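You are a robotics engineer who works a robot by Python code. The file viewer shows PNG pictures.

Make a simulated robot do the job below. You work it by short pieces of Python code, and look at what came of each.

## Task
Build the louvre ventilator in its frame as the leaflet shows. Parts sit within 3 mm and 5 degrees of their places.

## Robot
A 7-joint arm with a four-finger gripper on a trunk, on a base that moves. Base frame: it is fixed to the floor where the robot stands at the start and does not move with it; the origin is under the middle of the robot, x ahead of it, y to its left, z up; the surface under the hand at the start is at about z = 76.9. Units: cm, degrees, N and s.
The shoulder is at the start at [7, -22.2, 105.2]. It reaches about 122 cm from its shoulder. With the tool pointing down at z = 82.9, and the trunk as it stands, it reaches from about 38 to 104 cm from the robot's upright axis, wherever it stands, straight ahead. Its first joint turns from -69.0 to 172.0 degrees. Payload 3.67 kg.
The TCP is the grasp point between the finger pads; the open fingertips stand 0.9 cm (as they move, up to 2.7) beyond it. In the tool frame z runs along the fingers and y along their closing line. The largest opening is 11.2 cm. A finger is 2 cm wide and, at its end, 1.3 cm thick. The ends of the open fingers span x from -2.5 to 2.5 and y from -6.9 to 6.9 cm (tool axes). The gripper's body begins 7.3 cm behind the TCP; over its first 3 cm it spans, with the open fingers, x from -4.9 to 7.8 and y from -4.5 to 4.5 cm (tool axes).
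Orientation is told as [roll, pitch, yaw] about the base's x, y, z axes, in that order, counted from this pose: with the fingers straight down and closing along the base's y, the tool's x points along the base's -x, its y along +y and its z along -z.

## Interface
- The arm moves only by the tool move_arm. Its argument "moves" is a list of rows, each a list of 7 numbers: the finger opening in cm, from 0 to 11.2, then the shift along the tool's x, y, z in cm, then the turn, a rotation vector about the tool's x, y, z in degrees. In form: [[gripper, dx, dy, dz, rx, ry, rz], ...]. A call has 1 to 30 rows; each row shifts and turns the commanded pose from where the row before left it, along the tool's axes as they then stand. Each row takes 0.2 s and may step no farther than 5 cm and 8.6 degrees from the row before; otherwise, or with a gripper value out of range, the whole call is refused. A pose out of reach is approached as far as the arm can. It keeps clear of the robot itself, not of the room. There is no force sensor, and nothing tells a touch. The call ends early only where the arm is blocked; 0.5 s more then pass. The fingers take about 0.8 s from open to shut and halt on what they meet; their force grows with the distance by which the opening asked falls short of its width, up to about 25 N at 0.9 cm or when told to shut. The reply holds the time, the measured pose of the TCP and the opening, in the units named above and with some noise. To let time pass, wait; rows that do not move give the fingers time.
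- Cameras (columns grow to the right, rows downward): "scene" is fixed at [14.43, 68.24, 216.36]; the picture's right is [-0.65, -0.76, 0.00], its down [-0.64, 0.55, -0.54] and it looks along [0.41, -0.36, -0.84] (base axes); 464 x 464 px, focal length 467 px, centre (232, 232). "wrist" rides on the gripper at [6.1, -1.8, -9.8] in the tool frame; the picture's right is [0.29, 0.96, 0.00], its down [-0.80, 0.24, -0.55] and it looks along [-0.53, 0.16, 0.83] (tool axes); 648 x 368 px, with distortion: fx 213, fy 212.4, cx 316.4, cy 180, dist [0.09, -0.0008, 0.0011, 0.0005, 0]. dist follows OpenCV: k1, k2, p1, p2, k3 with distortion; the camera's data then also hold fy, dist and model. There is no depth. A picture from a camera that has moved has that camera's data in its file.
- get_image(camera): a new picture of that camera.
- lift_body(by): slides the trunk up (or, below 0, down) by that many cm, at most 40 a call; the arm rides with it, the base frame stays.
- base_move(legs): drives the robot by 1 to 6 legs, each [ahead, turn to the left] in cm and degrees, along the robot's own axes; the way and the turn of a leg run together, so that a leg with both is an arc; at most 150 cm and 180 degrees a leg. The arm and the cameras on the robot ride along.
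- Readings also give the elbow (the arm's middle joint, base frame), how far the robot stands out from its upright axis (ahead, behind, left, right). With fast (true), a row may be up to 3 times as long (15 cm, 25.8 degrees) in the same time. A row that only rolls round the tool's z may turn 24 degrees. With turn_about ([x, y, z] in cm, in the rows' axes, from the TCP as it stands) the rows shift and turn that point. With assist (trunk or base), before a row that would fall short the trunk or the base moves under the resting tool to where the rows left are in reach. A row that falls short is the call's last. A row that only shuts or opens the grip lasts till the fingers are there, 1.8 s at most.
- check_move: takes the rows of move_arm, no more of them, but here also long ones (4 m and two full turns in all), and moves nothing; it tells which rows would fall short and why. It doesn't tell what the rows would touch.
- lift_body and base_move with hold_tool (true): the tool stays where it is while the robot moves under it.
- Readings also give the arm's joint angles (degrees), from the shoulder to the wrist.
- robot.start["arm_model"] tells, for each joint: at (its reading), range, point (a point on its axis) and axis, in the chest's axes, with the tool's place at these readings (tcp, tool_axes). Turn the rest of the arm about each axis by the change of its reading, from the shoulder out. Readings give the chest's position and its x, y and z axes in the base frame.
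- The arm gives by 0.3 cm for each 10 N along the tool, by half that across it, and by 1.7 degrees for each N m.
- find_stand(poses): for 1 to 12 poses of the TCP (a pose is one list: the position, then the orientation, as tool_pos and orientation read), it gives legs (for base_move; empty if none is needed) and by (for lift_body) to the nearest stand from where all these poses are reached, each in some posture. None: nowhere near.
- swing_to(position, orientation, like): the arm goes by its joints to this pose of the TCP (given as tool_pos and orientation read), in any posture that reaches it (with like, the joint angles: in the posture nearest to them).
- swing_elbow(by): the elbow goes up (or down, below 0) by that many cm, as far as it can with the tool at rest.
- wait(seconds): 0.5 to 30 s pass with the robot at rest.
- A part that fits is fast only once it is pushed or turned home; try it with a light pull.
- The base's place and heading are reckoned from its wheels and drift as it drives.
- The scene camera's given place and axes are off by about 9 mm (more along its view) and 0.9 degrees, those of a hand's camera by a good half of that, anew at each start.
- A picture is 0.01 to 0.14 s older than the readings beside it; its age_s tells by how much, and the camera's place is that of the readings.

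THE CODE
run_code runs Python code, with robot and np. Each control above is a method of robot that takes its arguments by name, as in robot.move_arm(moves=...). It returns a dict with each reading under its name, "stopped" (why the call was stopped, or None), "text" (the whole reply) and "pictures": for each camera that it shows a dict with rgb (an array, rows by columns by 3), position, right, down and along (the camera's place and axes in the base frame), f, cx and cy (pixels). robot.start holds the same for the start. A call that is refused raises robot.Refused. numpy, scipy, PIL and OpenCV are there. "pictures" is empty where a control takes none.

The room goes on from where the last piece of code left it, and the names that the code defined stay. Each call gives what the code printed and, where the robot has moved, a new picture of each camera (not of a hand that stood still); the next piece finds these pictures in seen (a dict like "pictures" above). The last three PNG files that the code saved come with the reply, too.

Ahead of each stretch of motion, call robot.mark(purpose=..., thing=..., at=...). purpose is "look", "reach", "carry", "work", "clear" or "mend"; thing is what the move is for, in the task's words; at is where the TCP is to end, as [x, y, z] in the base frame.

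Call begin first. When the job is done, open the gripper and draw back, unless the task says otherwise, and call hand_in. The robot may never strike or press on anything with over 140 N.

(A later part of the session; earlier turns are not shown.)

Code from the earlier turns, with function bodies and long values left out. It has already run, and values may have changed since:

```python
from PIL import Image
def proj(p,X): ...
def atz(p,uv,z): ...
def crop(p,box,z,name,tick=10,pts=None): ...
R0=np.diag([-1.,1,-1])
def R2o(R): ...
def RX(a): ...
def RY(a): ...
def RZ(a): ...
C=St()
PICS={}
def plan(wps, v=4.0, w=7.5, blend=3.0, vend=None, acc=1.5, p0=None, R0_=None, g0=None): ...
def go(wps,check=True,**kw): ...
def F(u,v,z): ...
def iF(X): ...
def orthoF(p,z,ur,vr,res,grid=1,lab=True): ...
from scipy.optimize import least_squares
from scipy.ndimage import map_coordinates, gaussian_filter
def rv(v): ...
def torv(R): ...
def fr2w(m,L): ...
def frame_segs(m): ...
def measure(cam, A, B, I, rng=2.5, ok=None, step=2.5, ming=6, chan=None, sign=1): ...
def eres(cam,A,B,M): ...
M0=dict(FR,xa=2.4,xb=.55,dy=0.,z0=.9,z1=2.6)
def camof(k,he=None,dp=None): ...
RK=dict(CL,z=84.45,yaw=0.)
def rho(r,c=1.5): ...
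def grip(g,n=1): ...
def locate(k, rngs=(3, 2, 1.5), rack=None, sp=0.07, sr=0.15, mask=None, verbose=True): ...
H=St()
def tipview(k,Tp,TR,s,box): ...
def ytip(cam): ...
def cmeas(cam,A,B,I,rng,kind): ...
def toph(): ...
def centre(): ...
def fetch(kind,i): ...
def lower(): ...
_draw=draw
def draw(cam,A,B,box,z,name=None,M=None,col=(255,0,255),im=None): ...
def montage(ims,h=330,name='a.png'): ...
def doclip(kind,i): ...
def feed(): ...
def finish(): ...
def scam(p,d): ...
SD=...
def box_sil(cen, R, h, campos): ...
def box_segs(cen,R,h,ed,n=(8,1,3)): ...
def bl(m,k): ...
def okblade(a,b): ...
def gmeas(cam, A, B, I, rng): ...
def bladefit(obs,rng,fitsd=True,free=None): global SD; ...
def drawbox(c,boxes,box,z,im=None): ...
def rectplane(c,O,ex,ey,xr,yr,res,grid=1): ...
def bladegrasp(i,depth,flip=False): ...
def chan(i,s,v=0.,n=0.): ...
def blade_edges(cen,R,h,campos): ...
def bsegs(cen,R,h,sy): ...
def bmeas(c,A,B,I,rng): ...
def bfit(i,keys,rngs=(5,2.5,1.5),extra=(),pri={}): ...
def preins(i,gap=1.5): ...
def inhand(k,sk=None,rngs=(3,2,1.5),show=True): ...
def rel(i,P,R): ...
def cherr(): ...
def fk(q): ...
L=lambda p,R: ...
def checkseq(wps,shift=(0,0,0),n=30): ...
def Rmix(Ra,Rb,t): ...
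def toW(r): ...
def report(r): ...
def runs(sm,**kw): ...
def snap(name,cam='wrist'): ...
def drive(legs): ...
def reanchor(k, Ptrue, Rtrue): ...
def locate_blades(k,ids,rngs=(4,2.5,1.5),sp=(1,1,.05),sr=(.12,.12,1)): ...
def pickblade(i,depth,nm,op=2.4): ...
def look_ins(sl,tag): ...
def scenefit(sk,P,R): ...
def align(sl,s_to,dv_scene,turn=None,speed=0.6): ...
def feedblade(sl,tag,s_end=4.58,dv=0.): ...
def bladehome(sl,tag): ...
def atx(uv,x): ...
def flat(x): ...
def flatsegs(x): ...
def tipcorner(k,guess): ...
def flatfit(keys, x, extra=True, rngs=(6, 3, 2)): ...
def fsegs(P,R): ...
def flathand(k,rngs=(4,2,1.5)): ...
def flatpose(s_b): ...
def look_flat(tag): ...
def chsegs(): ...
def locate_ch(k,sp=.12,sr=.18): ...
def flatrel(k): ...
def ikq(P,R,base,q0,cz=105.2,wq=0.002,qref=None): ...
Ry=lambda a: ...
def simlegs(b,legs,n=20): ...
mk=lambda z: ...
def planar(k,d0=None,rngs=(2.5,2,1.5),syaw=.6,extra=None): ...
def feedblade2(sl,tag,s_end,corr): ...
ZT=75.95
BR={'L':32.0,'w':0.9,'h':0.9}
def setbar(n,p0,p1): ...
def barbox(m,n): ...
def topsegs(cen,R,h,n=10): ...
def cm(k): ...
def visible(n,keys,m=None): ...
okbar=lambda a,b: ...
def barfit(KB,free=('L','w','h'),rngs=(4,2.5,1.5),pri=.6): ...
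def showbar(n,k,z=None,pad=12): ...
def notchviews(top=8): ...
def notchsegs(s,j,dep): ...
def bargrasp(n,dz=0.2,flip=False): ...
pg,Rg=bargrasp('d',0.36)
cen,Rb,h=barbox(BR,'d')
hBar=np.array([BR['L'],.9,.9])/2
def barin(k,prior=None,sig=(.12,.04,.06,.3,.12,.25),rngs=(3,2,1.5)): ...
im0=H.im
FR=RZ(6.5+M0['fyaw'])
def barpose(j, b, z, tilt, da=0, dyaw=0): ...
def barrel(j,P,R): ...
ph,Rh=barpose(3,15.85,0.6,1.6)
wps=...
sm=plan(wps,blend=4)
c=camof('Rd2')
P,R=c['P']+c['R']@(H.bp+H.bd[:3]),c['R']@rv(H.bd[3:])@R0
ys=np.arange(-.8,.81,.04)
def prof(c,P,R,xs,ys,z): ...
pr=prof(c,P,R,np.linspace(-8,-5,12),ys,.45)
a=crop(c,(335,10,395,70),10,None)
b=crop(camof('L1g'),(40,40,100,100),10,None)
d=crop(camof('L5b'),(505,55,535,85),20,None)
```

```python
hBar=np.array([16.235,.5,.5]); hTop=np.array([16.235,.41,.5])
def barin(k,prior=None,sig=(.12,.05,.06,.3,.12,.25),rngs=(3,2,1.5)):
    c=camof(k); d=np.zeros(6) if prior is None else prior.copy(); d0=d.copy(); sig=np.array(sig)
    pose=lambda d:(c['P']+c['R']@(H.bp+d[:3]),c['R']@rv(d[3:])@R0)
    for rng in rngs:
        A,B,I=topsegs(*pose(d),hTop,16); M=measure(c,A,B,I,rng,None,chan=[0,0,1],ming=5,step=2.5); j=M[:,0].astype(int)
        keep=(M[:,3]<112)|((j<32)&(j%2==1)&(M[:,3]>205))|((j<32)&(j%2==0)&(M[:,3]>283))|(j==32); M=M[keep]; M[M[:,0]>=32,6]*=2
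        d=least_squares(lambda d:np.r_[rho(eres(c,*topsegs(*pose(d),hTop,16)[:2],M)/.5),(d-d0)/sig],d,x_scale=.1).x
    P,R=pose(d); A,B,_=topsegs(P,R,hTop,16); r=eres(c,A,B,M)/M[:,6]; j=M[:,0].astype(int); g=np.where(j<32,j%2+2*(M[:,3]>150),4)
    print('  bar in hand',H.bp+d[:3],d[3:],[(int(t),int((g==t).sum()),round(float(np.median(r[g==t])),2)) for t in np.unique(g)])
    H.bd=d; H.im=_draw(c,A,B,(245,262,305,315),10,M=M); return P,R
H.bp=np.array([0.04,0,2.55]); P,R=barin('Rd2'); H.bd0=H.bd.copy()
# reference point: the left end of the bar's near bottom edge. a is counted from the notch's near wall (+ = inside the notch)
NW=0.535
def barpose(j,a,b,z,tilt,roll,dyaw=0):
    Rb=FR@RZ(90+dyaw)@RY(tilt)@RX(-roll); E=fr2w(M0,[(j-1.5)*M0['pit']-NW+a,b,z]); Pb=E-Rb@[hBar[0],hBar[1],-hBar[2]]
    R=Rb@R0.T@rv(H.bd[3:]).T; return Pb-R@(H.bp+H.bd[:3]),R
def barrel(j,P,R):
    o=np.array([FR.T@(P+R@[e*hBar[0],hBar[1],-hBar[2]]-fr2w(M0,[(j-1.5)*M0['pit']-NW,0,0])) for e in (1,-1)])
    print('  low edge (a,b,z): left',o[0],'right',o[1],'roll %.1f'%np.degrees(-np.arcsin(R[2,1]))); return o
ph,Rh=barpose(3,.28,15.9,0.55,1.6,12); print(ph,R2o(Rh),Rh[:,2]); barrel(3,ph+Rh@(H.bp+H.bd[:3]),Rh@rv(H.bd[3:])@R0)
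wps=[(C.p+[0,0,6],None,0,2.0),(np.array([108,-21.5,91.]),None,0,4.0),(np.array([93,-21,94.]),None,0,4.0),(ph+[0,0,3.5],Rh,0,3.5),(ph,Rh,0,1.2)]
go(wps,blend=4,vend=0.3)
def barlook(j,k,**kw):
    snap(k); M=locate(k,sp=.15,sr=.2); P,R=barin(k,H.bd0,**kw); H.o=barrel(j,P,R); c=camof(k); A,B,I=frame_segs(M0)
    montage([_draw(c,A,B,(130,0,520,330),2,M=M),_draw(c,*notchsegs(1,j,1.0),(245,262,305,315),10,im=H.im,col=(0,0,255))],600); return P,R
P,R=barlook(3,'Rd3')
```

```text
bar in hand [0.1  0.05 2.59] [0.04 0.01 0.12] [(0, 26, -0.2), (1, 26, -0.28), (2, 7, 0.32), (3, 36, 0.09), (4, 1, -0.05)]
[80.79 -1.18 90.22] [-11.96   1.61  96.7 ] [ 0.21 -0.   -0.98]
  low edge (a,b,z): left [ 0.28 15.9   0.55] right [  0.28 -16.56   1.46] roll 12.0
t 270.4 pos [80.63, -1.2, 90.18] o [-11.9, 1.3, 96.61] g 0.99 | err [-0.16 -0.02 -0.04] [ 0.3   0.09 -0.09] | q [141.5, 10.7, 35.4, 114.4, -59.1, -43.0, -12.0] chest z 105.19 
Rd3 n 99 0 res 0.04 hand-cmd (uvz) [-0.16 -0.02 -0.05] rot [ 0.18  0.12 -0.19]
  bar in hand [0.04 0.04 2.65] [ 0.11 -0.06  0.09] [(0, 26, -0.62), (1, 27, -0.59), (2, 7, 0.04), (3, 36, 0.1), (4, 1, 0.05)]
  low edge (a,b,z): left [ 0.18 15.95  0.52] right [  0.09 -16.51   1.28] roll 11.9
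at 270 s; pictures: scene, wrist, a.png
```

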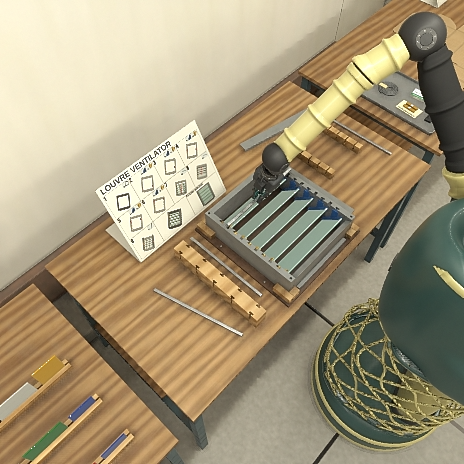

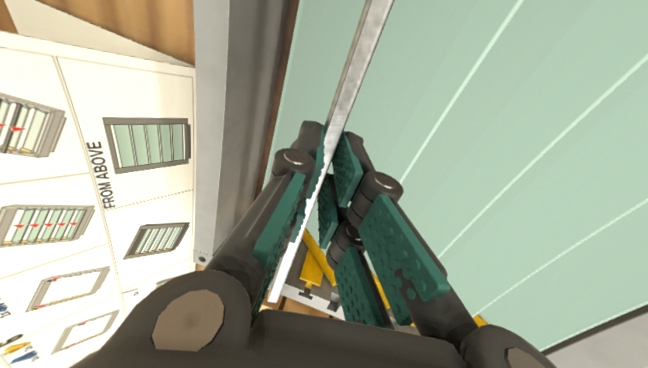

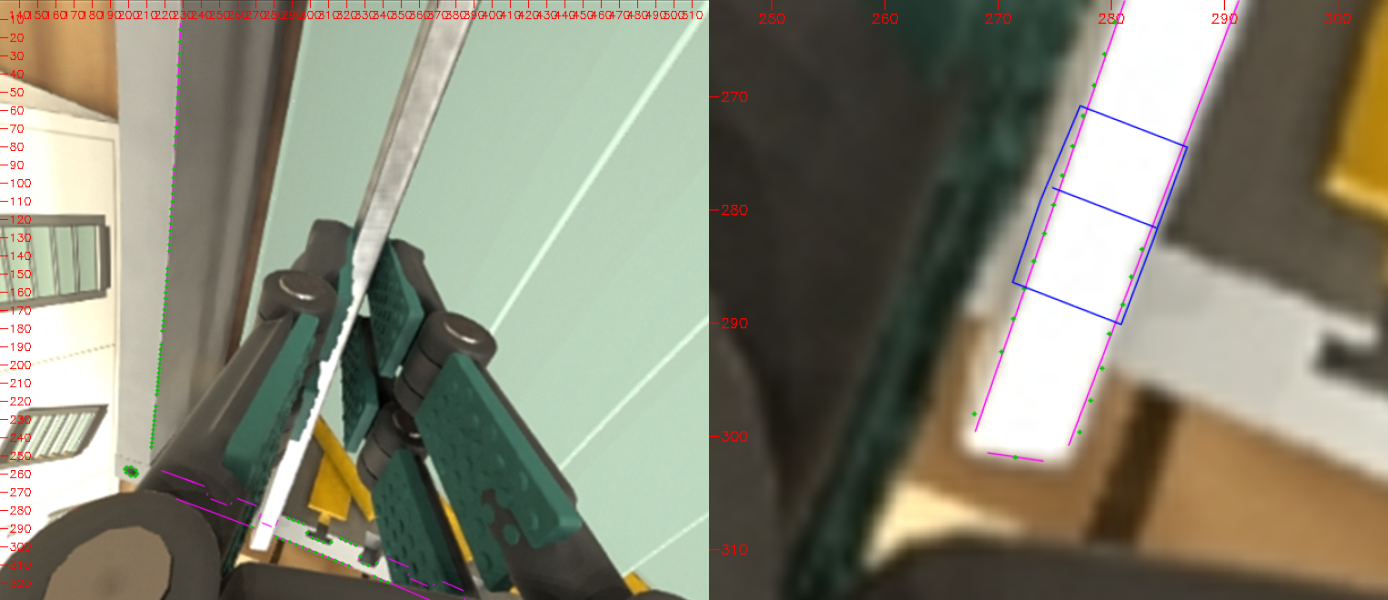

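```python
def setoff(k):
    c=camof(k); p=PICS[k]; H.op=c['P']-p['cp']; H.oR=c['R']@p['cR'].T
def barcmd(*a,**kw):
    p,R=barpose(*a,**kw); return p-H.op,H.oR.T@R
H.bd=H.bd0*.7+H.bd*.3; H.bd0=H.bd.copy(); setoff('Rd3')
def barlook(j,k,show=True):
    snap(k); M=locate(k,sp=.2,sr=.25); keep=H.bd.copy(); barin(k,keep); H.bd=keep; c=camof(k)
    P,R=c['P']+c['R']@(H.bp+H.bd[:3]),c['R']@rv(H.bd[3:])@R0; H.o=barrel(j,P,R)
    return _draw(c,*notchsegs(1,j,1.0),(245,262,305,315),10,im=H.im,col=(0,0,255))
j=3
go([barcmd(j,.28,15.92,0.15,1.6,12)+(0,.4),barcmd(j,.28,15.92,-0.3,1.6,12)+(0,.25)],blend=.1,vend=.2); im1=barlook(j,'Rd4')
go([barcmd(j,.28,16.36,-0.3,1.6,12)+(0,.15)],vend=.15); im2=barlook(j,'Rd5'); montage([im1,im2],530)
```

```text
t 271.5 pos [80.87, -1.28, 89.42] o [-12.0, 1.6, 97.01] g 0.99 | err [-0.07 -0.15 -0.01] [0.21 0.09 0.13] | q [141.1, 10.1, 34.8, 114.4, -59.9, -42.1, -11.8] chest z 105.19 
Rd4 n 93 0 res 0.05 hand-cmd (uvz) [-0.08 -0.02 -0.01] rot [ 0.16 -0.01  0.18]
  bar in hand [0.02 0.04 2.66] [ 0.13 -0.08  0.08] [(0, 26, -0.61), (1, 27, -0.54), (2, 7, 0.16), (3, 37, 0.12), (4, 1, 0.05)]
  low edge (a,b,z): left [ 0.26 15.92 -0.27] right [  0.47 -16.53   0.65] roll 12.1
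t 272.5 pos [80.64, -0.72, 89.47] o [-12.0, 1.7, 97.01] g 0.99 | err [-0.25 -0.02  0.04] [0.11 0.07 0.13] | q [141.0, 9.7, 35.1, 114.1, -59.6, -42.3, -11.7] chest z 105.18 
Rd5 n 96 0 res 0.05 hand-cmd (uvz) [-0.08  0.    0.06] rot [ 0.07 -0.06  0.12]
  bar in hand [0.02 0.04 2.65] [ 0.13 -0.09  0.09] [(0, 26, -0.61), (1, 27, -0.56), (2, 7, 0.28), (3, 36, 0.23), (4, 1, 0.05)]
  low edge (a,b,z): left [ 0.28 16.38 -0.22] right [  0.46 -16.08   0.75] roll 12.2
at 272 s; pictures: scene, wrist, a.png
```

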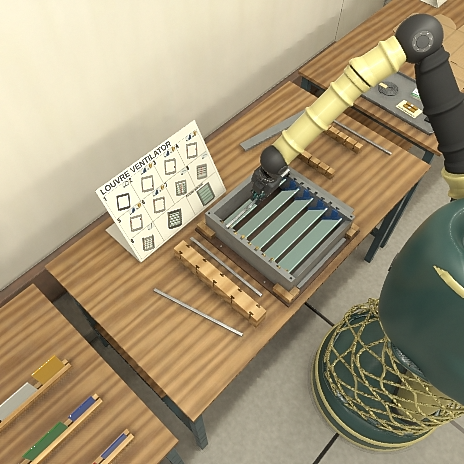

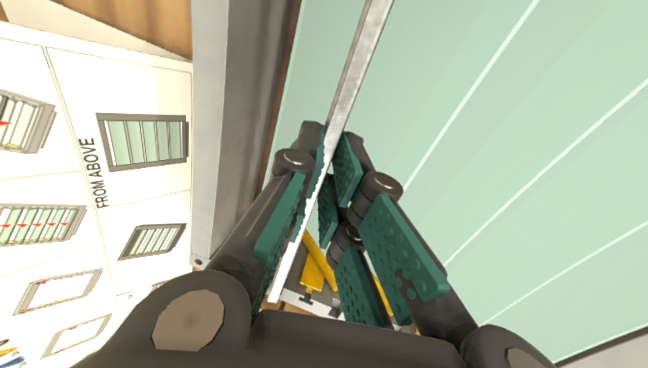

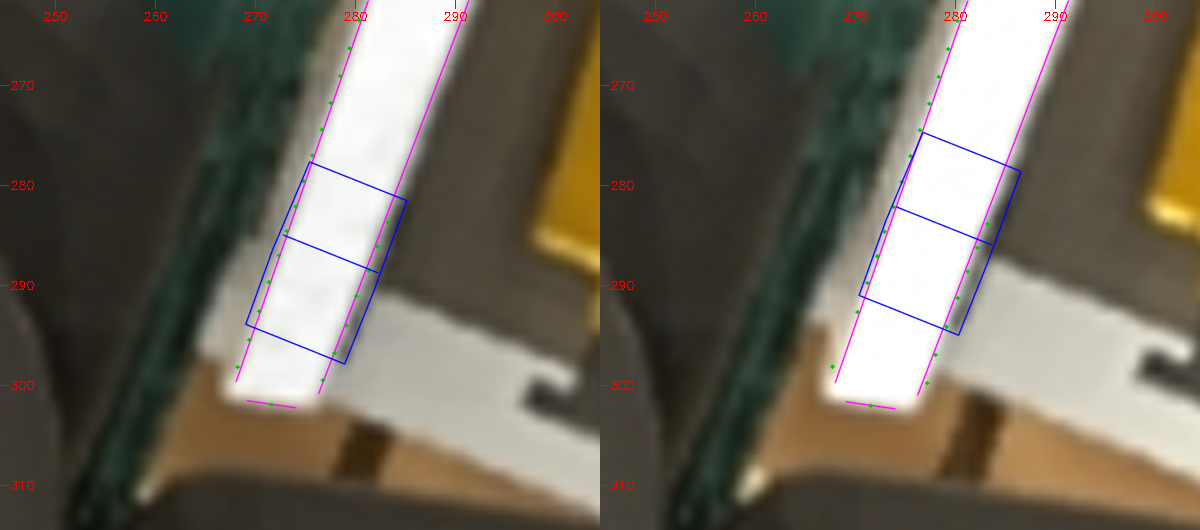

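```python
def scavg(name,n=6):
    ims=[]
    for i in range(n): p=snap(name,'scene'); ims.append(p['rgb'].astype(float))
    PICS[name]['rgb']=np.clip(np.mean(ims,0)+.5,0,255).astype(np.uint8); return scam(PICS[name],SD)
sc=scavg('Rd5s',3); c=camof('Rd5'); P,R=c['P']+c['R']@(H.bp+H.bd[:3]),c['R']@rv(H.bd[3:])@R0
ims=[];ims2=[]
for e in (1,-1):
    u=proj(sc,P+e*16.2*R[:,0]).astype(int); bx=(u[0]-12,u[1]-12,u[0]+12,u[1]+12)
    im=drawbox(sc,[(P,R,hBar)],bx,22); A,B,I=frame_segs(M0); ims.append(_draw(sc,A,B,bx,22,im=im,col=(0,0,255))); ims2.append(crop(sc,bx,22,None))
Image.fromarray(np.vstack([np.hstack(ims),np.hstack(ims2)])).save('a.png')
```

```text
at 272 s; pictures: a.png
```

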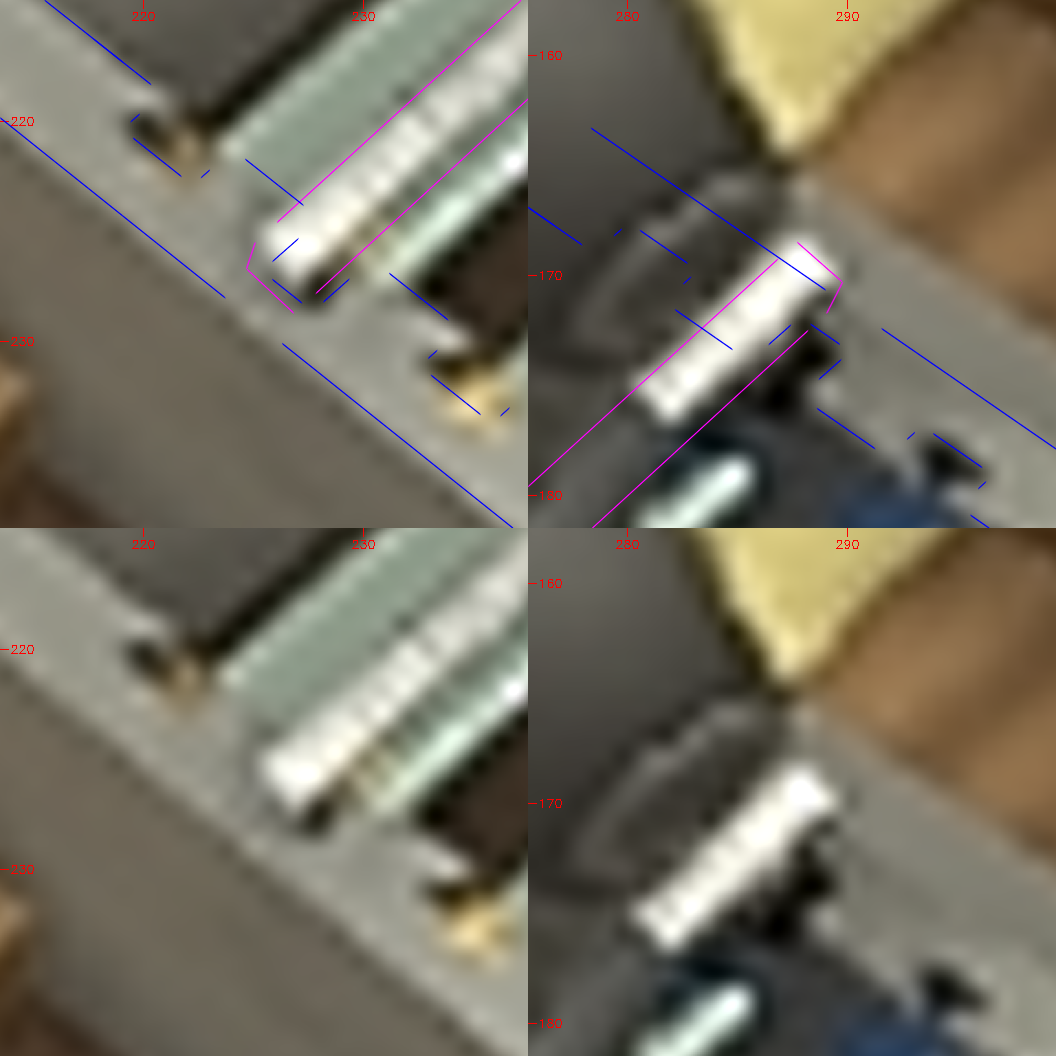

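```python
def scends(sc,P,R,h=hTop,show=False):
    out=[]
    for e in (1,-1):
        xs=np.arange(-1.2,1.21,.05); o=[]
        for y in (-.15,0,.15):
            u=proj(sc,P+(R@np.array([e*(h[0]+xs),y+0*xs,h[2]+0*xs])).T); o.append(map_coordinates(sc['rgb'][...,1].astype(float),[u[:,1],u[:,0]],order=3))
        o=np.mean(o,0); g=-np.gradient(o); i=np.argmax(g[8:-8])+8; out.append(xs[i]+.05*.5*(g[i-1]-g[i+1])/(g[i-1]-2*g[i]+g[i+1]))
        if show: print(np.round(o[::2]).astype(int))
    print('  scene: left end %+.2f, right end %+.2f beyond model -> shift %+.2f, length %+.2f'%(out[0],out[1],(out[0]-out[1])/2,out[0]+out[1])); return out
scends(sc,P,R,show=True)
# scene bias on the jamb's outer edges near there
A,B,I=frame_segs(M0); M=measure(sc,A,B,I,1.5,None,ming=5,step=1.5); r=eres(sc,A,B,M)/M[:,6]; j_=M[:,0].astype(int)
L=(A[j_]-fr2w(M0,[0,0,0]))@FR; Ln=np.linalg.norm(B-A,axis=1)[j_]
for s in (1,-1):
    m=(abs(L[:,1]-s*17)<.1)&(Ln>3); print(s,m.sum(),np.median(r[m]))
    m=(abs(L[:,1]-s*14.97)<.1)&(Ln>1); print(s,'inner',m.sum(),np.median(r[m]))
s0=scam(PICS['D1s'],SD)
for n in 'abcd':
    cen,Rb,h=barbox(BR,n); scends(s0,cen+[0,0,.05],Rb)
```

```text
[241 242 240 237 239 246 254 258 256 248 231 204 170 138 119 115 120 125 129 134 139 138 128 112  99]
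[247 242 239 236 234 232 231 234 243 255 261 253 228 192 158 134 123 122 124 126 129 131 132 130 127]
  scene: left end -0.02, right end +0.09 beyond model -> shift -0.06, length +0.07
1 47 0.25586500424775765
1 inner 26 -0.14932442098735224
-1 32 -0.031456414196153755
-1 inner 19 -0.0228110047914223
  scene: left end -0.08, right end +0.04 beyond model -> shift -0.06, length -0.04
  scene: left end -0.08, right end -0.04 beyond model -> shift -0.02, length -0.12
  scene: left end -0.04, right end -0.05 beyond model -> shift +0.00, length -0.09
  scene: left end -0.13, right end +0.62 beyond model -> shift -0.38, length +0.50
at 272 s; pictures: none, as the robot has not moved
```

```python
H.op=F(-0.06,0,-0.02); H.oR=rv(F(0.1,0.03,0.))
go([barcmd(j,.28,16.36,-0.3,0,12)+(0,.3)],vend=.2,w=0.8); im1=barlook(j,'Rd6')
go([barcmd(j,-.13,16.31,-0.3,0,12)+(0,.15)],vend=.15); im2=barlook(j,'Rd7'); montage([im1,im2],530)
```

```text
t 273.7 pos [80.68, -0.93, 88.91] o [-11.8, 0.2, 96.81] g 0.99 | err [-0.13 -0.11 -0.04] [-0.09  0.16  0.12] | q [140.5, 10.7, 35.2, 114.7, -60.5, -41.1, -10.9] chest z 105.19 
Rd6 n 94 0 res 0.05 hand-cmd (uvz) [-0.16  0.04 -0.05] rot [-0.01  0.14  0.14]
  bar in hand [0.01 0.04 2.65] [ 0.13 -0.09  0.06] [(0, 26, -0.64), (1, 26, -0.6), (2, 7, 0.19), (3, 35, 0.05), (4, 1, 0.06)]
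  low edge (a,b,z): left [ 0.14 16.39 -0.37] right [  0.22 -16.08  -0.31] roll 11.9
t 274.6 pos [80.33, -0.91, 89.04] o [-12.0, 0.1, 96.51] g 0.99 | err [-0.08  0.01  0.09] [ 0.04 -0.03 -0.18] | q [140.9, 10.4, 35.0, 115.1, -60.5, -40.8, -10.1] chest z 105.19 
Rd7 n 94 0 res 0.04 hand-cmd (uvz) [0.02 0.04 0.01] rot [ 0.02  0.03 -0.21]
  bar in hand [0.   0.04 2.64] [ 0.12 -0.09  0.13] [(0, 26, -0.6), (1, 26, -0.57), (2, 7, 0.35), (3, 36, 0.22), (4, 1, 0.06)]
  low edge (a,b,z): left [ 0.01 16.35 -0.29] right [ -0.11 -16.12  -0.25] roll 12.0
at 275 s; pictures: scene, wrist, a.png
```

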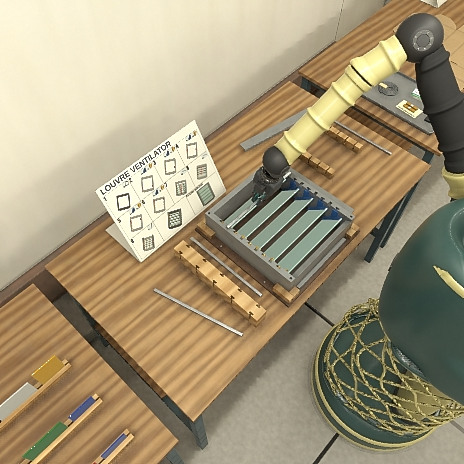

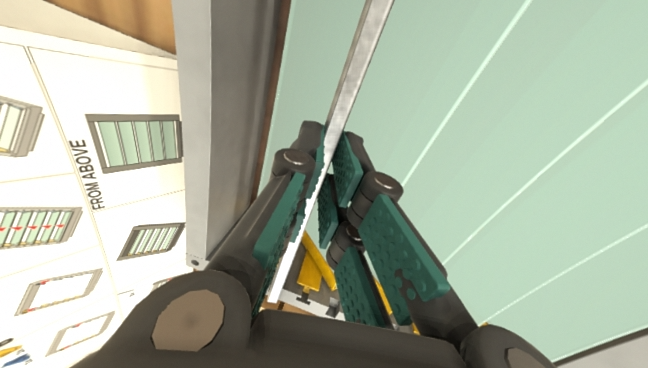

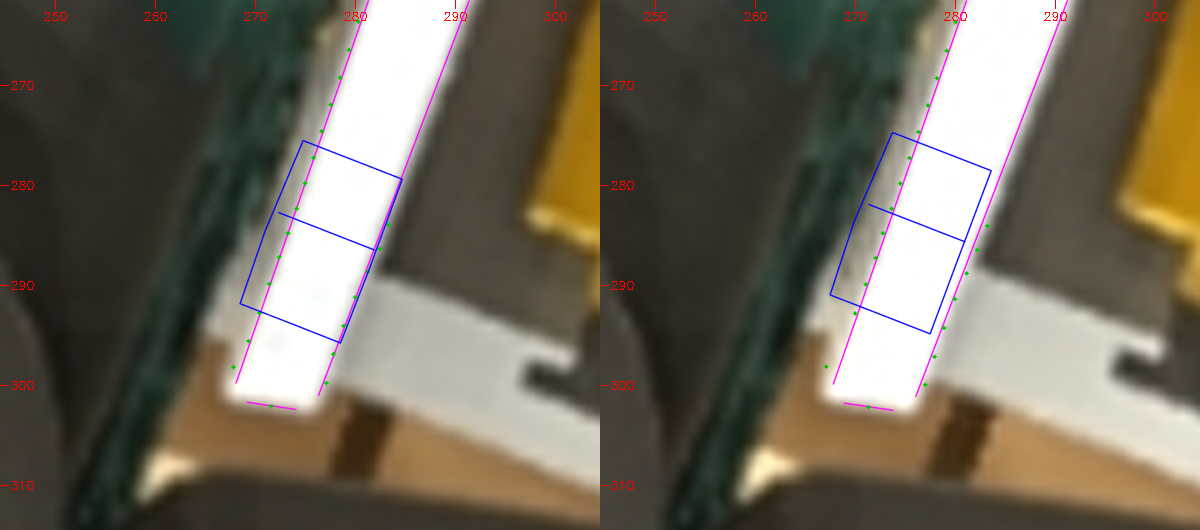

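```python
go([barcmd(j,-.11,16.29,-0.42,0,6)+(0,.3),barcmd(j,-.08,16.27,-0.68,0,0)+(0,.3)],vend=.2,w=2.5,blend=.05); im1=barlook(j,'Rd8'); montage([im1],530)
```

```text
t 276.2 pos [81.02, -0.9, 88.54] o [-0.1, 0.2, 96.51] g 0.99 | err [-0.09 -0.02  0.01] [-0.08 -0.14 -0.18] | q [134.5, 15.4, 39.6, 108.5, -50.1, -51.4, -22.1] chest z 105.19 
Rd8 n 88 0 res 0.05 hand-cmd (uvz) [-0.08  0.05 -0.03] rot [ 0.05 -0.09 -0.04]
  bar in hand [0.04 0.04 2.6 ] [ 0.07 -0.05  0.21] [(0, 26, -0.15), (1, 27, -0.12), (2, 7, 0.53), (3, 36, 0.24), (4, 1, 0.03)]
  low edge (a,b,z): left [-0.08 16.31 -0.71] right [ -0.1  -16.16  -0.68] roll 0.1
at 276 s; pictures: scene, wrist, a.png
```

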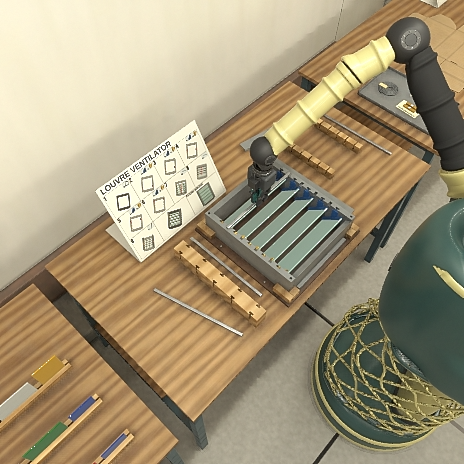

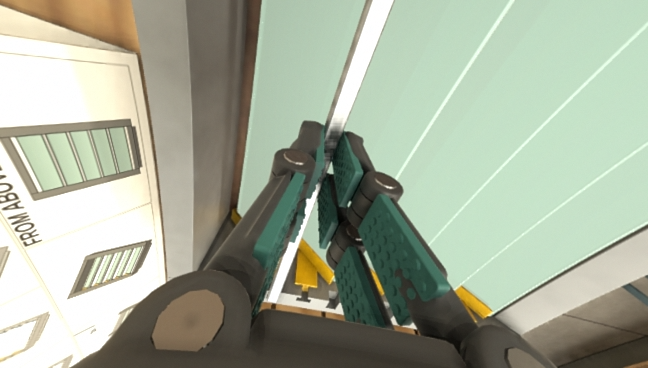

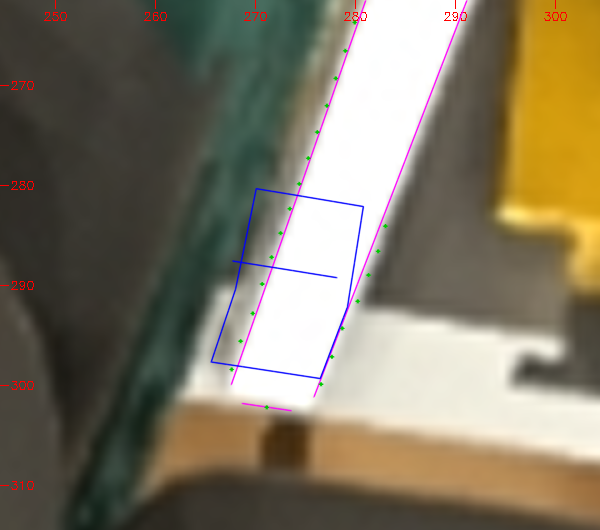

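```python
go([barcmd(j,-.03,16.26,-1.32,0,0)+(0,.3)],vend=.2); im1=barlook(j,'Rd9'); montage([im1],530)
```

```text
t 277.1 pos [81.03, -0.89, 87.93] o [0.1, -0.2, 96.61] g 0.99 | err [-0.13 -0.01  0.04] [ 0.3   0.1  -0.08] | q [134.1, 15.4, 39.4, 108.5, -50.3, -50.9, -22.2] chest z 105.19 
Rd9 n 101 0 res 0.06 hand-cmd (uvz) [-0.1   0.06  0.15] rot [ 0.13 -0.   -0.01]
  bar in hand [0.1  0.04 2.63] [ 0.07 -0.01  0.18] [(0, 27, -0.12), (1, 26, -0.11), (2, 7, 0.59), (3, 36, 0.24), (4, 1, -0.02)]
  low edge (a,b,z): left [-0.07 16.32 -1.15] right [ -0.07 -16.15  -1.16] roll 0.0
at 277 s; pictures: scene, wrist, a.png
```

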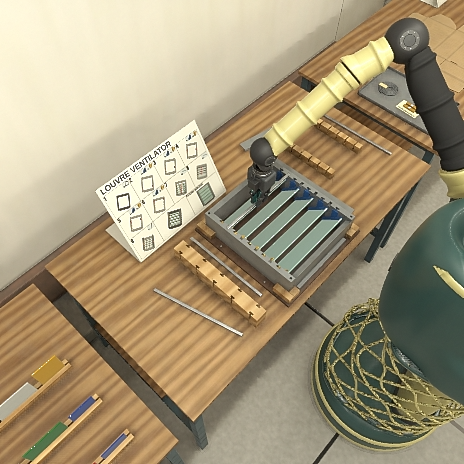

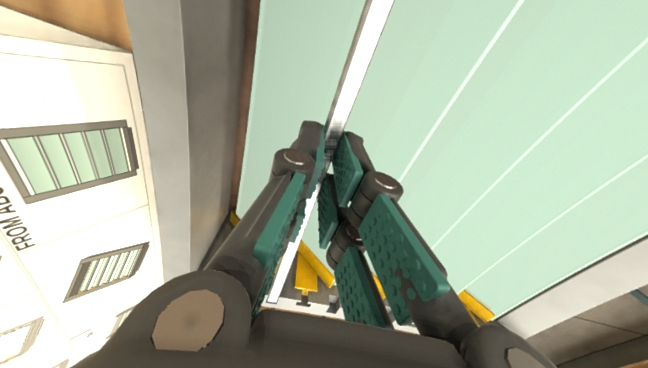

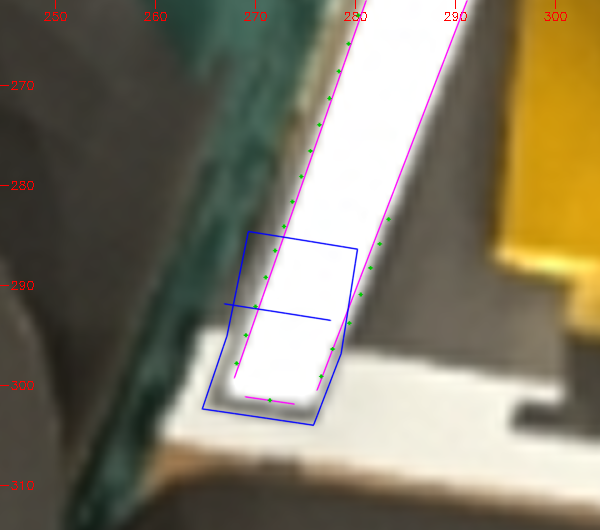

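```python
c=camof('D1'); print('rack top corners',[np.round(atz(c,uv,81.0),1) for uv in [(329,57),(323,78),(476,109),(467,123)]])
BR['w']=.82; BR['h']=.97; BR['L']=32.4
def leave(nm,op=2.4,up=4.0):
    robot.mark(purpose='clear',thing=nm,at=[float(x) for x in C.p+[0,0,up]]); grip(op)
    go([(C.p+[0,0,up],None,op,2.0)],vend=2.0)
pg,Rg=bargrasp('c',0.3)
leave('first bar')
robot.mark(purpose='reach',thing='second bar',at=[float(x) for x in pg])
go([(C.p+[0,-3,2.5],None,2.6,3.5),(np.array([84,-45,93.]),Rmix(C.R,Rg,.85),3.2,4.5),(pg+[0,0,9],Rg,3.2,3.5),(pg+[0,0,4],Rg,3.2,1.6)],blend=5,vend=.5)
snap('Rc0'); barfit({'c':['Rc0']},free=(),rngs=(5,2.5,1.5),pri=.3); sc=scavg('Rc0s',2)
montage([showbar('c','Rc0',pad=60),crop(sc,(200,150,360,300),4,None)],600)
```

```text
rack top corners [array([100. , -51.3,  81. ]), array([ 99.7, -49. ,  81. ]), array([ 79.4, -53.7,  81. ]), array([ 78.9, -51.8,  81. ])]
t 278.0 pos [81.06, -0.83, 87.79] o [0.0, 0.1, 96.61] g 2.36 | err [-0.1   0.05 -0.1 ] [ 0.01 -0.03 -0.08] | q [134.0, 15.1, 39.3, 108.4, -50.2, -51.1, -22.1] chest z 105.19 
t 279.4 pos [81.03, -0.9, 91.79] o [0.0, 0.1, 96.61] g 2.36 | err [-0.13 -0.02 -0.1 ] [ 0.01 -0.03 -0.08] | q [136.3, 16.5, 41.1, 107.8, -48.3, -54.9, -23.4] chest z 105.14 
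t 284.0 pos [84.84, -59.19, 82.96] o [-0.1, 0.0, 7.91] g 3.17 | err [-0.24 -0.18  0.01] [-0.1  -0.01 -0.26] | q [162.0, 44.1, -19.1, 113.3, -50.9, -42.6, 13.0] chest z 105.38 
{'xc': 85.16, 'yc': -58.989, 'ac': 8.117}
   c Rc0 [(0, 62, 0.45), (1, 60, 0.48), (2, 1, 0.0)]
at 284 s; pictures: scene, wrist, a.png
```

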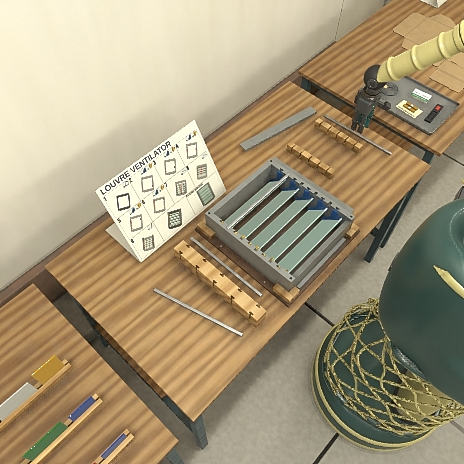

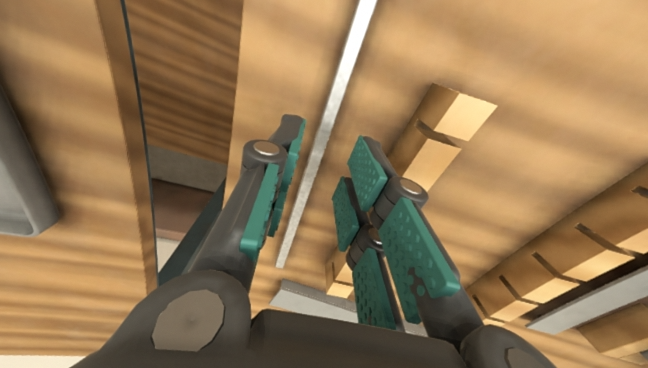

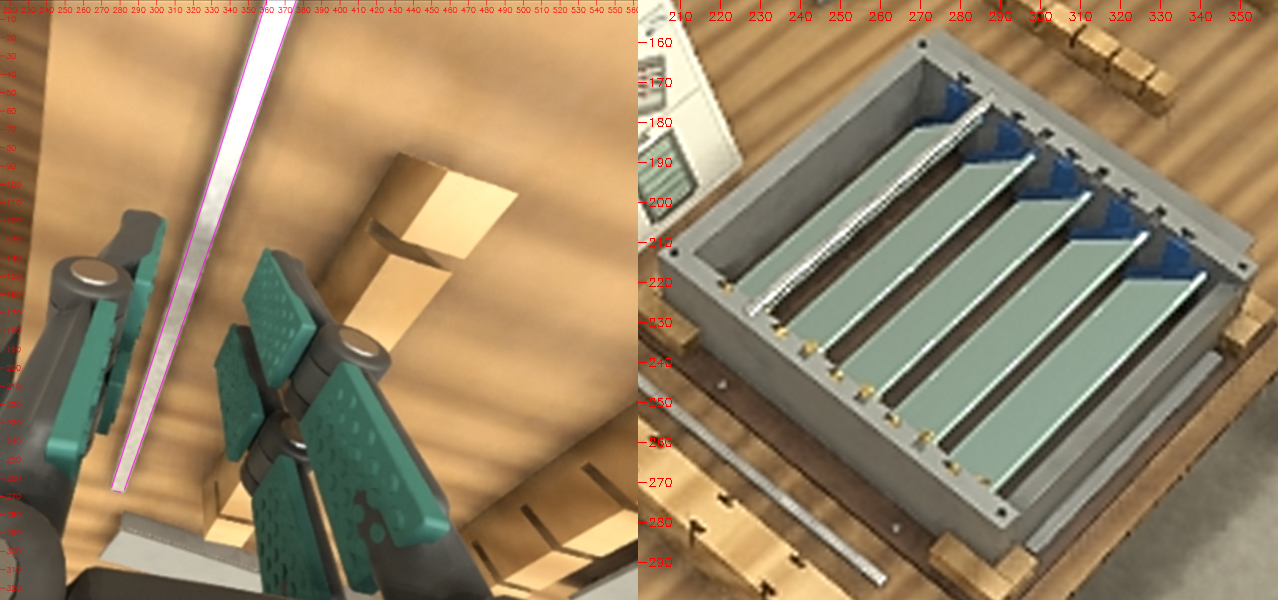

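```python
def pickbar(n,tag,dz=0.3,op=2.4):
    pg,Rg=bargrasp(n,dz); go([(pg,Rg,op,1.2)],vend=0.3)
    r=grip(0.0); assert 0.8<r['gripper_width']<1.15
    snap(tag); c=camof(tag); cen,Rb,h=barbox(BR,n); v=c['R'].T@(np.r_[cen[:2],ZT+.45]-c['P']); print('bar centre in hand',v)
    H.bp=np.array([v[0],0,v[2]]); barin(tag); H.bd0=H.bd.copy()
pickbar('c','Rc1'); j=2
ph,Rh=barpose(j,.3,15.95,0.55,1.6,12)
robot.mark(purpose='carry',thing='second bar',at=[float(x) for x in barpose(j,0,16.3,-1.15,0,0)[0]])
wps=[(C.p+[0,0,7],None,0,2.2),(np.array([83,-50,93.5]),Rmix(C.R,Rh,.12),0,4.0),(np.array([77,-12,94.5]),Rmix(C.R,Rh,.95),0,4.0),(ph+[0,0,3.2],Rh,0,3.0),(ph,Rh,0,1.2)]
sm=plan(wps,blend=4)
print(min((p+R@[e*16.2,0,3.1])[2] for p,R,g in sm[:-4] for e in(1,-1) if (p+R@[e*16.2,0,3.1])[1]>-24))
go(wps,blend=4,vend=.3)
im=barlook(j,'Rc2'); setoff('Rc2'); montage([im],500)
```

```text
t 285.7 pos [84.95, -59.16, 78.93] o [0.0, 0.1, 8.01] g 2.33 | err [-0.21 -0.17 -0.02] [-0.01  0.1  -0.11] | q [157.4, 45.2, -18.3, 112.7, -52.6, -39.1, 14.1] chest z 105.36 
t 286.3 pos [84.91, -59.15, 78.97] o [0.1, 0.1, 8.01] g 0.99 | err [-0.25 -0.16  0.02] [ 0.08  0.11 -0.11] | q [157.5, 45.2, -18.4, 112.8, -52.6, -39.1, 14.0] chest z 105.36 
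bar centre in hand [-0.1   0.07  2.52]
  bar in hand [-0.14 -0.02  2.4 ] [-0.1  -0.   -0.03] [(0, 26, 0.61), (1, 25, 0.64), (2, 8, 0.58), (3, 37, 0.24), (4, 2, 0.02)]
90.05909281185004
t 291.5 pos [74.53, -2.1, 90.11] o [-11.8, 1.7, 96.31] g 0.99 | err [-0.11 -0.02  0.09] [-0.14  0.28 -0.24] | q [146.1, 8.4, 35.2, 121.9, -59.0, -39.4, -6.5] chest z 105.34 
Rc2 n 120 0 res 0.04 hand-cmd (uvz) [-0.09 -0.09  0.12] rot [-0.17  0.28 -0.18]
  bar in hand [-0.21  0.01  2.44] [-0.01 -0.09  0.03] [(0, 26, -0.74), (1, 26, -0.72), (2, 8, 0.18), (3, 38, 0.16), (4, 1, 0.05)]
  low edge (a,b,z): left [ 0.24 15.84  0.62] right [  0.14 -16.61   1.62] roll 11.7
at 292 s; pictures: scene, wrist, a.png
```

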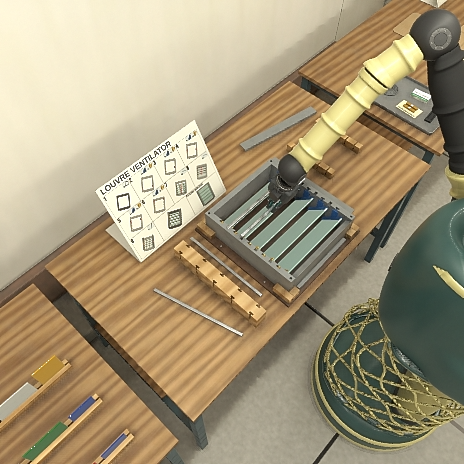

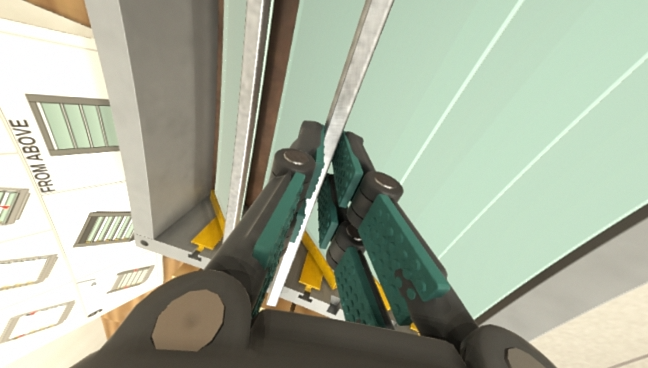

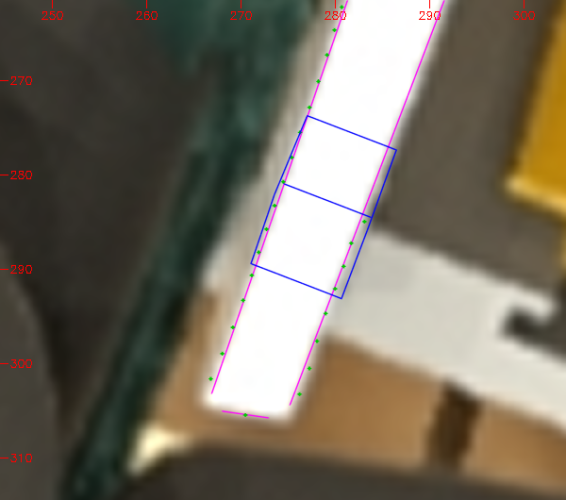

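```python
def fixin(k,zg):
    H.bp=np.array([H.bp[0],0.045,zg+0.06]); barin(k,sig=(.3,.02,.012,.1,.03,.25)); H.bd0=H.bd.copy()
    c=camof(k); P,R=c['P']+c['R']@(H.bp+H.bd[:3]),c['R']@rv(H.bd[3:])@R0; barrel(j,P,R); scends(scavg(k+'s',2),P,R)
fixin('Rc2',2.52)
```

```text
bar in hand [-0.53  0.03  2.58] [ 0.   -0.01  0.03] [(0, 26, -0.66), (1, 26, -0.61), (2, 8, 0.25), (3, 38, 0.18), (4, 1, 0.06)]
  low edge (a,b,z): left [ 0.25 16.23  0.42] right [  0.11 -16.22   1.42] roll 11.8
  scene: left end -0.37, right end +0.28 beyond model -> shift -0.32, length -0.09
at 292 s; pictures: none, as the robot has not moved
```

```python
def fixin(k,z0=2.58):
    sc=scavg(k+'s',3); c=camof(k); z=z0; x=H.bp[0]+H.bd[0]
    for it in range(3):
        H.bp=np.array([x,0.045,z]); barin(k,sig=(.4,.02,.005,.1,.03,.25)); x=H.bp[0]+H.bd[0]
        P,R=c['P']+c['R']@(H.bp+H.bd[:3]),c['R']@rv(H.bd[3:])@R0; o=scends(sc,P,R); sh=(o[0]-o[1])/2+0.06 if abs(o[0]+o[1])<.3 else o[0]+0.02
        if it<2: dz=np.clip(sh/2.4*.9,-.2,.2); z+=dz; x-=1.85*dz
    H.bd0=H.bd.copy(); H.o=barrel(j,P,R)
fixin('Rc2')
def leadin(j,tag):
    H.op=H.op*[.6,1,1]; w=torv(H.oR); H.oR=rv([w[0]*.7,w[1]*.7,w[2]*.3])
    go([barcmd(j,.26,15.98,0.12,1.6,12)+(0,.4),barcmd(j,.26,15.98,-0.33,1.6,12)+(0,.25),barcmd(j,.26,16.38,-0.33,1.6,12)+(0,.2),barcmd(j,.26,16.38,-0.33,0,12)+(0,.25),
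        barcmd(j,-.15,16.32,-0.33,0,12)+(0,.2),barcmd(j,-.14,16.31,-0.46,0,6)+(0,.25),barcmd(j,-.1,16.3,-0.72,0,0)+(0,.25)],blend=.05,vend=.2,w=2.0,acc=.1)
    return barlook(j,tag)
im=leadin(2,'Rc3'); montage([im],500)
```

```text
bar in hand [-0.54  0.03  2.58] [ 0.   -0.    0.03] [(0, 27, -0.65), (1, 26, -0.62), (2, 8, 0.24), (3, 38, 0.18), (4, 1, 0.0)]
  scene: left end -0.38, right end +0.29 beyond model -> shift -0.33, length -0.09
  bar in hand [-0.33  0.02  2.48] [ 0.   -0.    0.02] [(0, 26, -0.78), (1, 26, -0.64), (2, 8, 0.17), (3, 37, 0.19), (4, 1, -0.0)]
  scene: left end -0.14, right end +0.02 beyond model -> shift -0.08, length -0.12
  bar in hand [-0.32  0.02  2.47] [ 0.   -0.    0.02] [(0, 26, -0.78), (1, 26, -0.64), (2, 8, 0.17), (3, 37, 0.19), (4, 1, 0.0)]
  scene: left end -0.12, right end +0.00 beyond model -> shift -0.06, length -0.12
  low edge (a,b,z): left [ 0.24 16.03  0.54] right [  0.11 -16.43   1.53] roll 11.8
t 295.1 pos [74.84, -1.89, 88.31] o [-0.1, -0.3, 96.51] g 0.99 | err [-0.1  -0.02  0.1 ] [ 0.18  0.11 -0.15] | q [138.5, 14.6, 38.8, 116.8, -50.3, -46.6, -17.0] chest z 105.33 
Rc3 n 117 0 res 0.03 hand-cmd (uvz) [-0.05 -0.04  0.08] rot [ 0.07 -0.02 -0.17]
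  bar in hand [-0.34  0.02  2.48] [ 0.02 -0.04  0.1 ] [(0, 26, -0.22), (1, 26, -0.21), (2, 8, 0.51), (3, 36, 0.21), (4, 1, 0.01)]
  low edge (a,b,z): left [-0.04 16.37 -0.71] right [ -0.11 -16.1   -0.82] roll 0.2
at 295 s; pictures: scene, wrist, a.png
```

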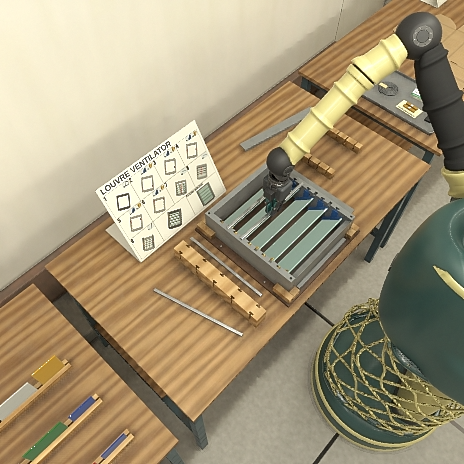

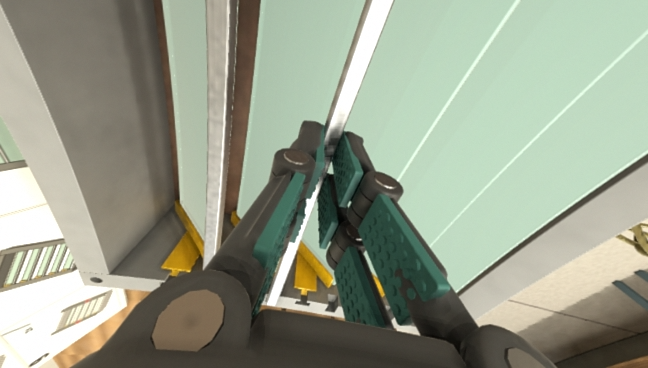

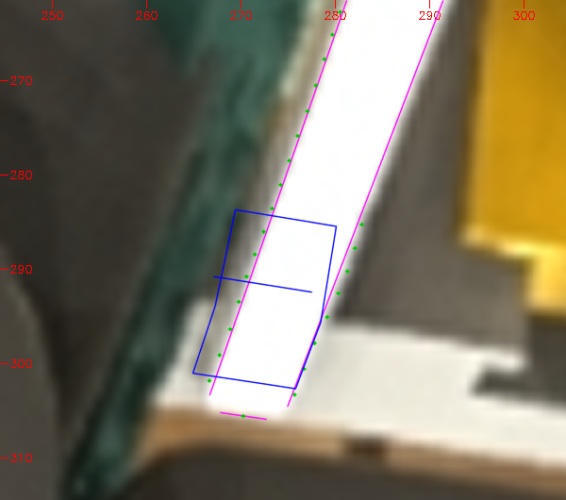

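```python
go([barcmd(j,-.04,16.28,-1.35,0,0)+(0,.3)],vend=.2); im1=barlook(j,'Rc4')
print(iF(barbox(BR,'a')[0]),RK)
a=orthoF(camof('Y3a'),76.9,(62,90),(5,24),0.04,grid=1); b=orthoF(camof('Y4a'),76.9,(62,90),(5,24),0.04,grid=1)
montage([im1,a,b],700)
```

```text
t 295.8 pos [74.85, -2.0, 87.94] o [-0.2, 0.1, 96.51] g 0.99 | err [-0.15 -0.12  0.36] [-0.21 -0.03 -0.15] | q [138.3, 14.1, 38.6, 116.6, -50.4, -46.7, -17.0] chest z 105.35 
Rc4 n 102 0 res 0.04 hand-cmd (uvz) [-0.07 -0.05  0.4 ] rot [-0.26  0.03 -0.08]
  bar in hand [-0.29  0.02  2.5 ] [ 0.02 -0.01  0.08] [(0, 26, -0.18), (1, 26, -0.18), (2, 8, 0.58), (3, 37, 0.23), (4, 1, -0.02)]
  low edge (a,b,z): left [-0.03 16.33 -1.12] right [ -0.05 -16.14  -1.04] roll 0.2
[74.85 12.97 76.43] {'pw': np.float64(1.1985764875608724), 'pt': np.float64(0.27453120162342143), 'nk': np.float64(0.31444290950901554), 'h1': np.float64(0.3393015672435038), 'h2': np.float64(0.9023463018653441), 'hh': np.float64(0.7261466612702807), 'z': np.float64(84.29448243594463), 'yaw': np.float64(0.14913915654879978), 'Yu0': np.float64(55.53722694200679), 'Yv0': np.float64(17.540989075355267), 'Bu0': np.float64(55.5392249363607), 'Bv0': np.float64(22.13300235765793), 'Yu1': np.float64(63.35847915814524), 'Yv1': np.float64(17.530459198932416), 'Bu1': np.float64(63.35709216069734), 'Bv1': np.float64(22.103424297578226), 'Yu2': np.float64(71.17482129524372), 'Yv2': np.float64(17.54797589086591), 'Bu2': np.float64(71.15930166557396), 'Bv2': np.float64(22.13315417536482), 'Yu3': np.float64(78.98758540366097), 'Yv3': np.float64(17.555567362166734), 'Bu3': np.float64(79.00030107055534), 'Bv3': np.float64(22.147731331881737), 'Yu4': np.float64(86.79917225313403), 'Yv4': np.float64(17.574794133490943), 'Bu4': np.float64(86.81577634337812), 'Bv4': np.float64(22.1569859683415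)}
at 296 s; pictures: scene, wrist, a.png
```

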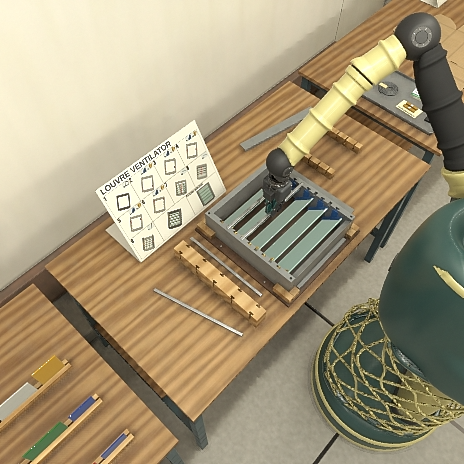

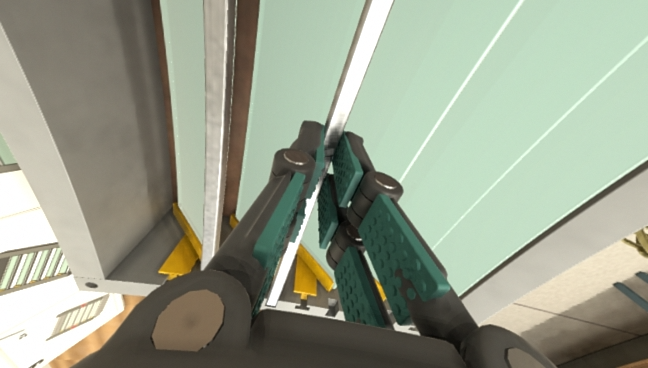

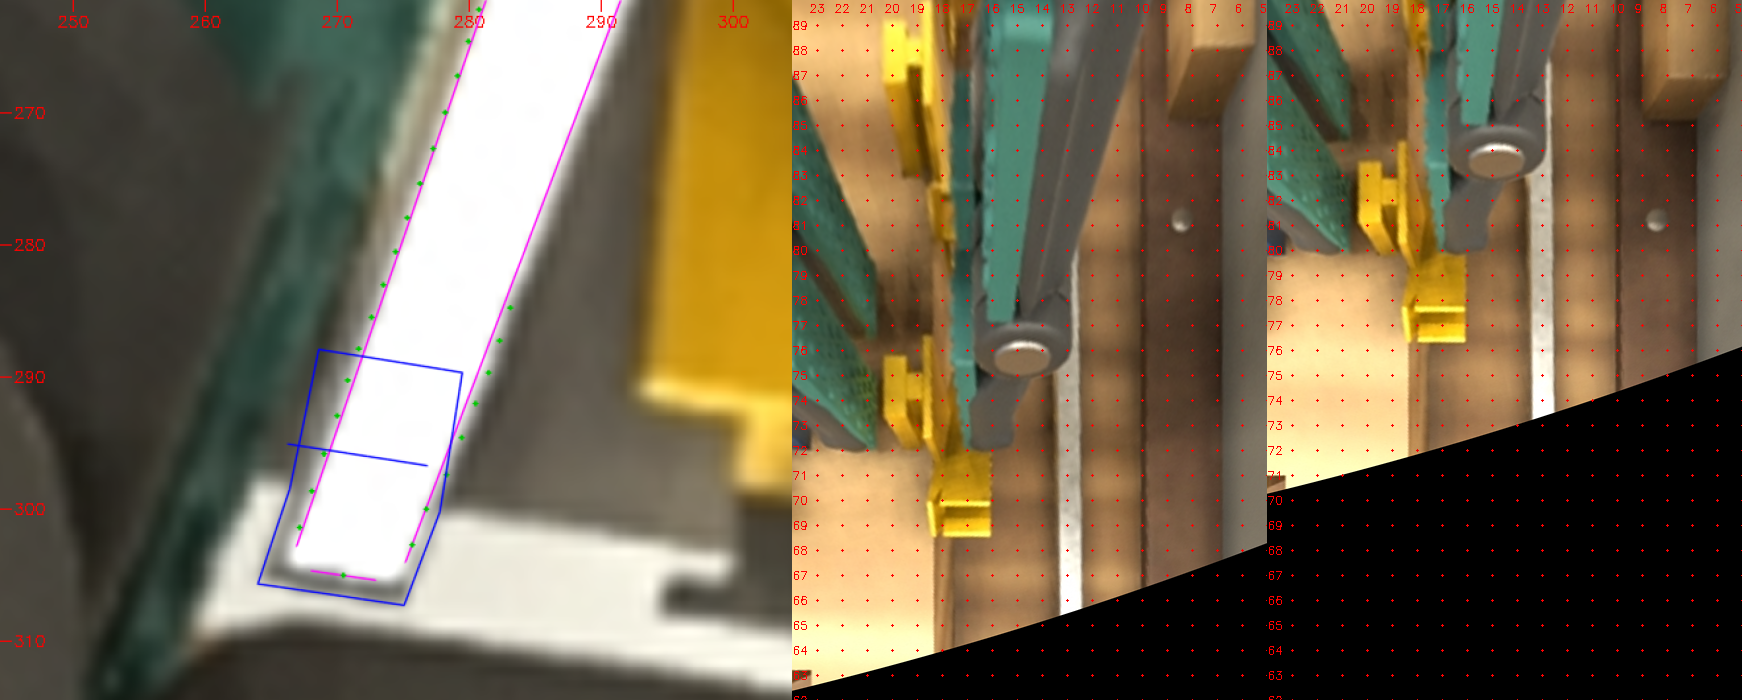

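```python
pg,Rg=bargrasp('a',0.3)
leave('second bar',op=2.2)
robot.mark(purpose='reach',thing='third bar',at=[float(x) for x in pg])
go([(C.p+[0,3,2.0],Rmix(C.R,Rg,.1),2.2,3.5),(pg+[0,0,15],Rg,2.2,3.5),(pg+[0,0,6.5],Rg,2.2,2.0)],blend=3,vend=.5)
snap('Ra0'); locate('Ra0',sp=.2,sr=.25); setoff('Ra0'); barfit({'a':['Ra0']},free=(),rngs=(5,2.5,1.5),pri=.3)
montage([showbar('a','Ra0',pad=90)],600)
```

```text
t 296.7 pos [74.93, -2.01, 87.71] o [-0.1, 0.1, 96.51] g 2.15 | err [-0.07 -0.13  0.13] [-0.22  0.07 -0.15] | q [137.7, 14.6, 39.0, 116.7, -51.4, -47.0, -16.2] chest z 105.17 
t 297.8 pos [74.9, -1.9, 91.55] o [-0.1, 0.1, 96.51] g 2.15 | err [-0.1  -0.02 -0.03] [-0.22  0.07 -0.15] | q [140.4, 16.0, 40.6, 116.1, -48.6, -50.5, -18.2] chest z 105.17 
t 302.5 pos [72.85, 21.29, 85.45] o [-0.3, 0.2, 7.31] g 2.15 | err [-0.05 -0.07  0.  ] [-0.32  0.16  0.02] | q [132.3, -10.2, 42.7, 93.9, -33.7, -48.4, 69.9] chest z 105.2 
Ra0 n 93 0 res 0.09 hand-cmd (uvz) [-0.13 -0.05 -0.02] rot [-0.33  0.22  0.2 ]
{'xa': 72.886, 'ya': 21.393, 'aa': 7.54}
   a Ra0 [(0, 56, 0.12), (1, 47, 0.39), (2, 1, 0.0)]
at 302 s; pictures: scene, wrist, a.png
```

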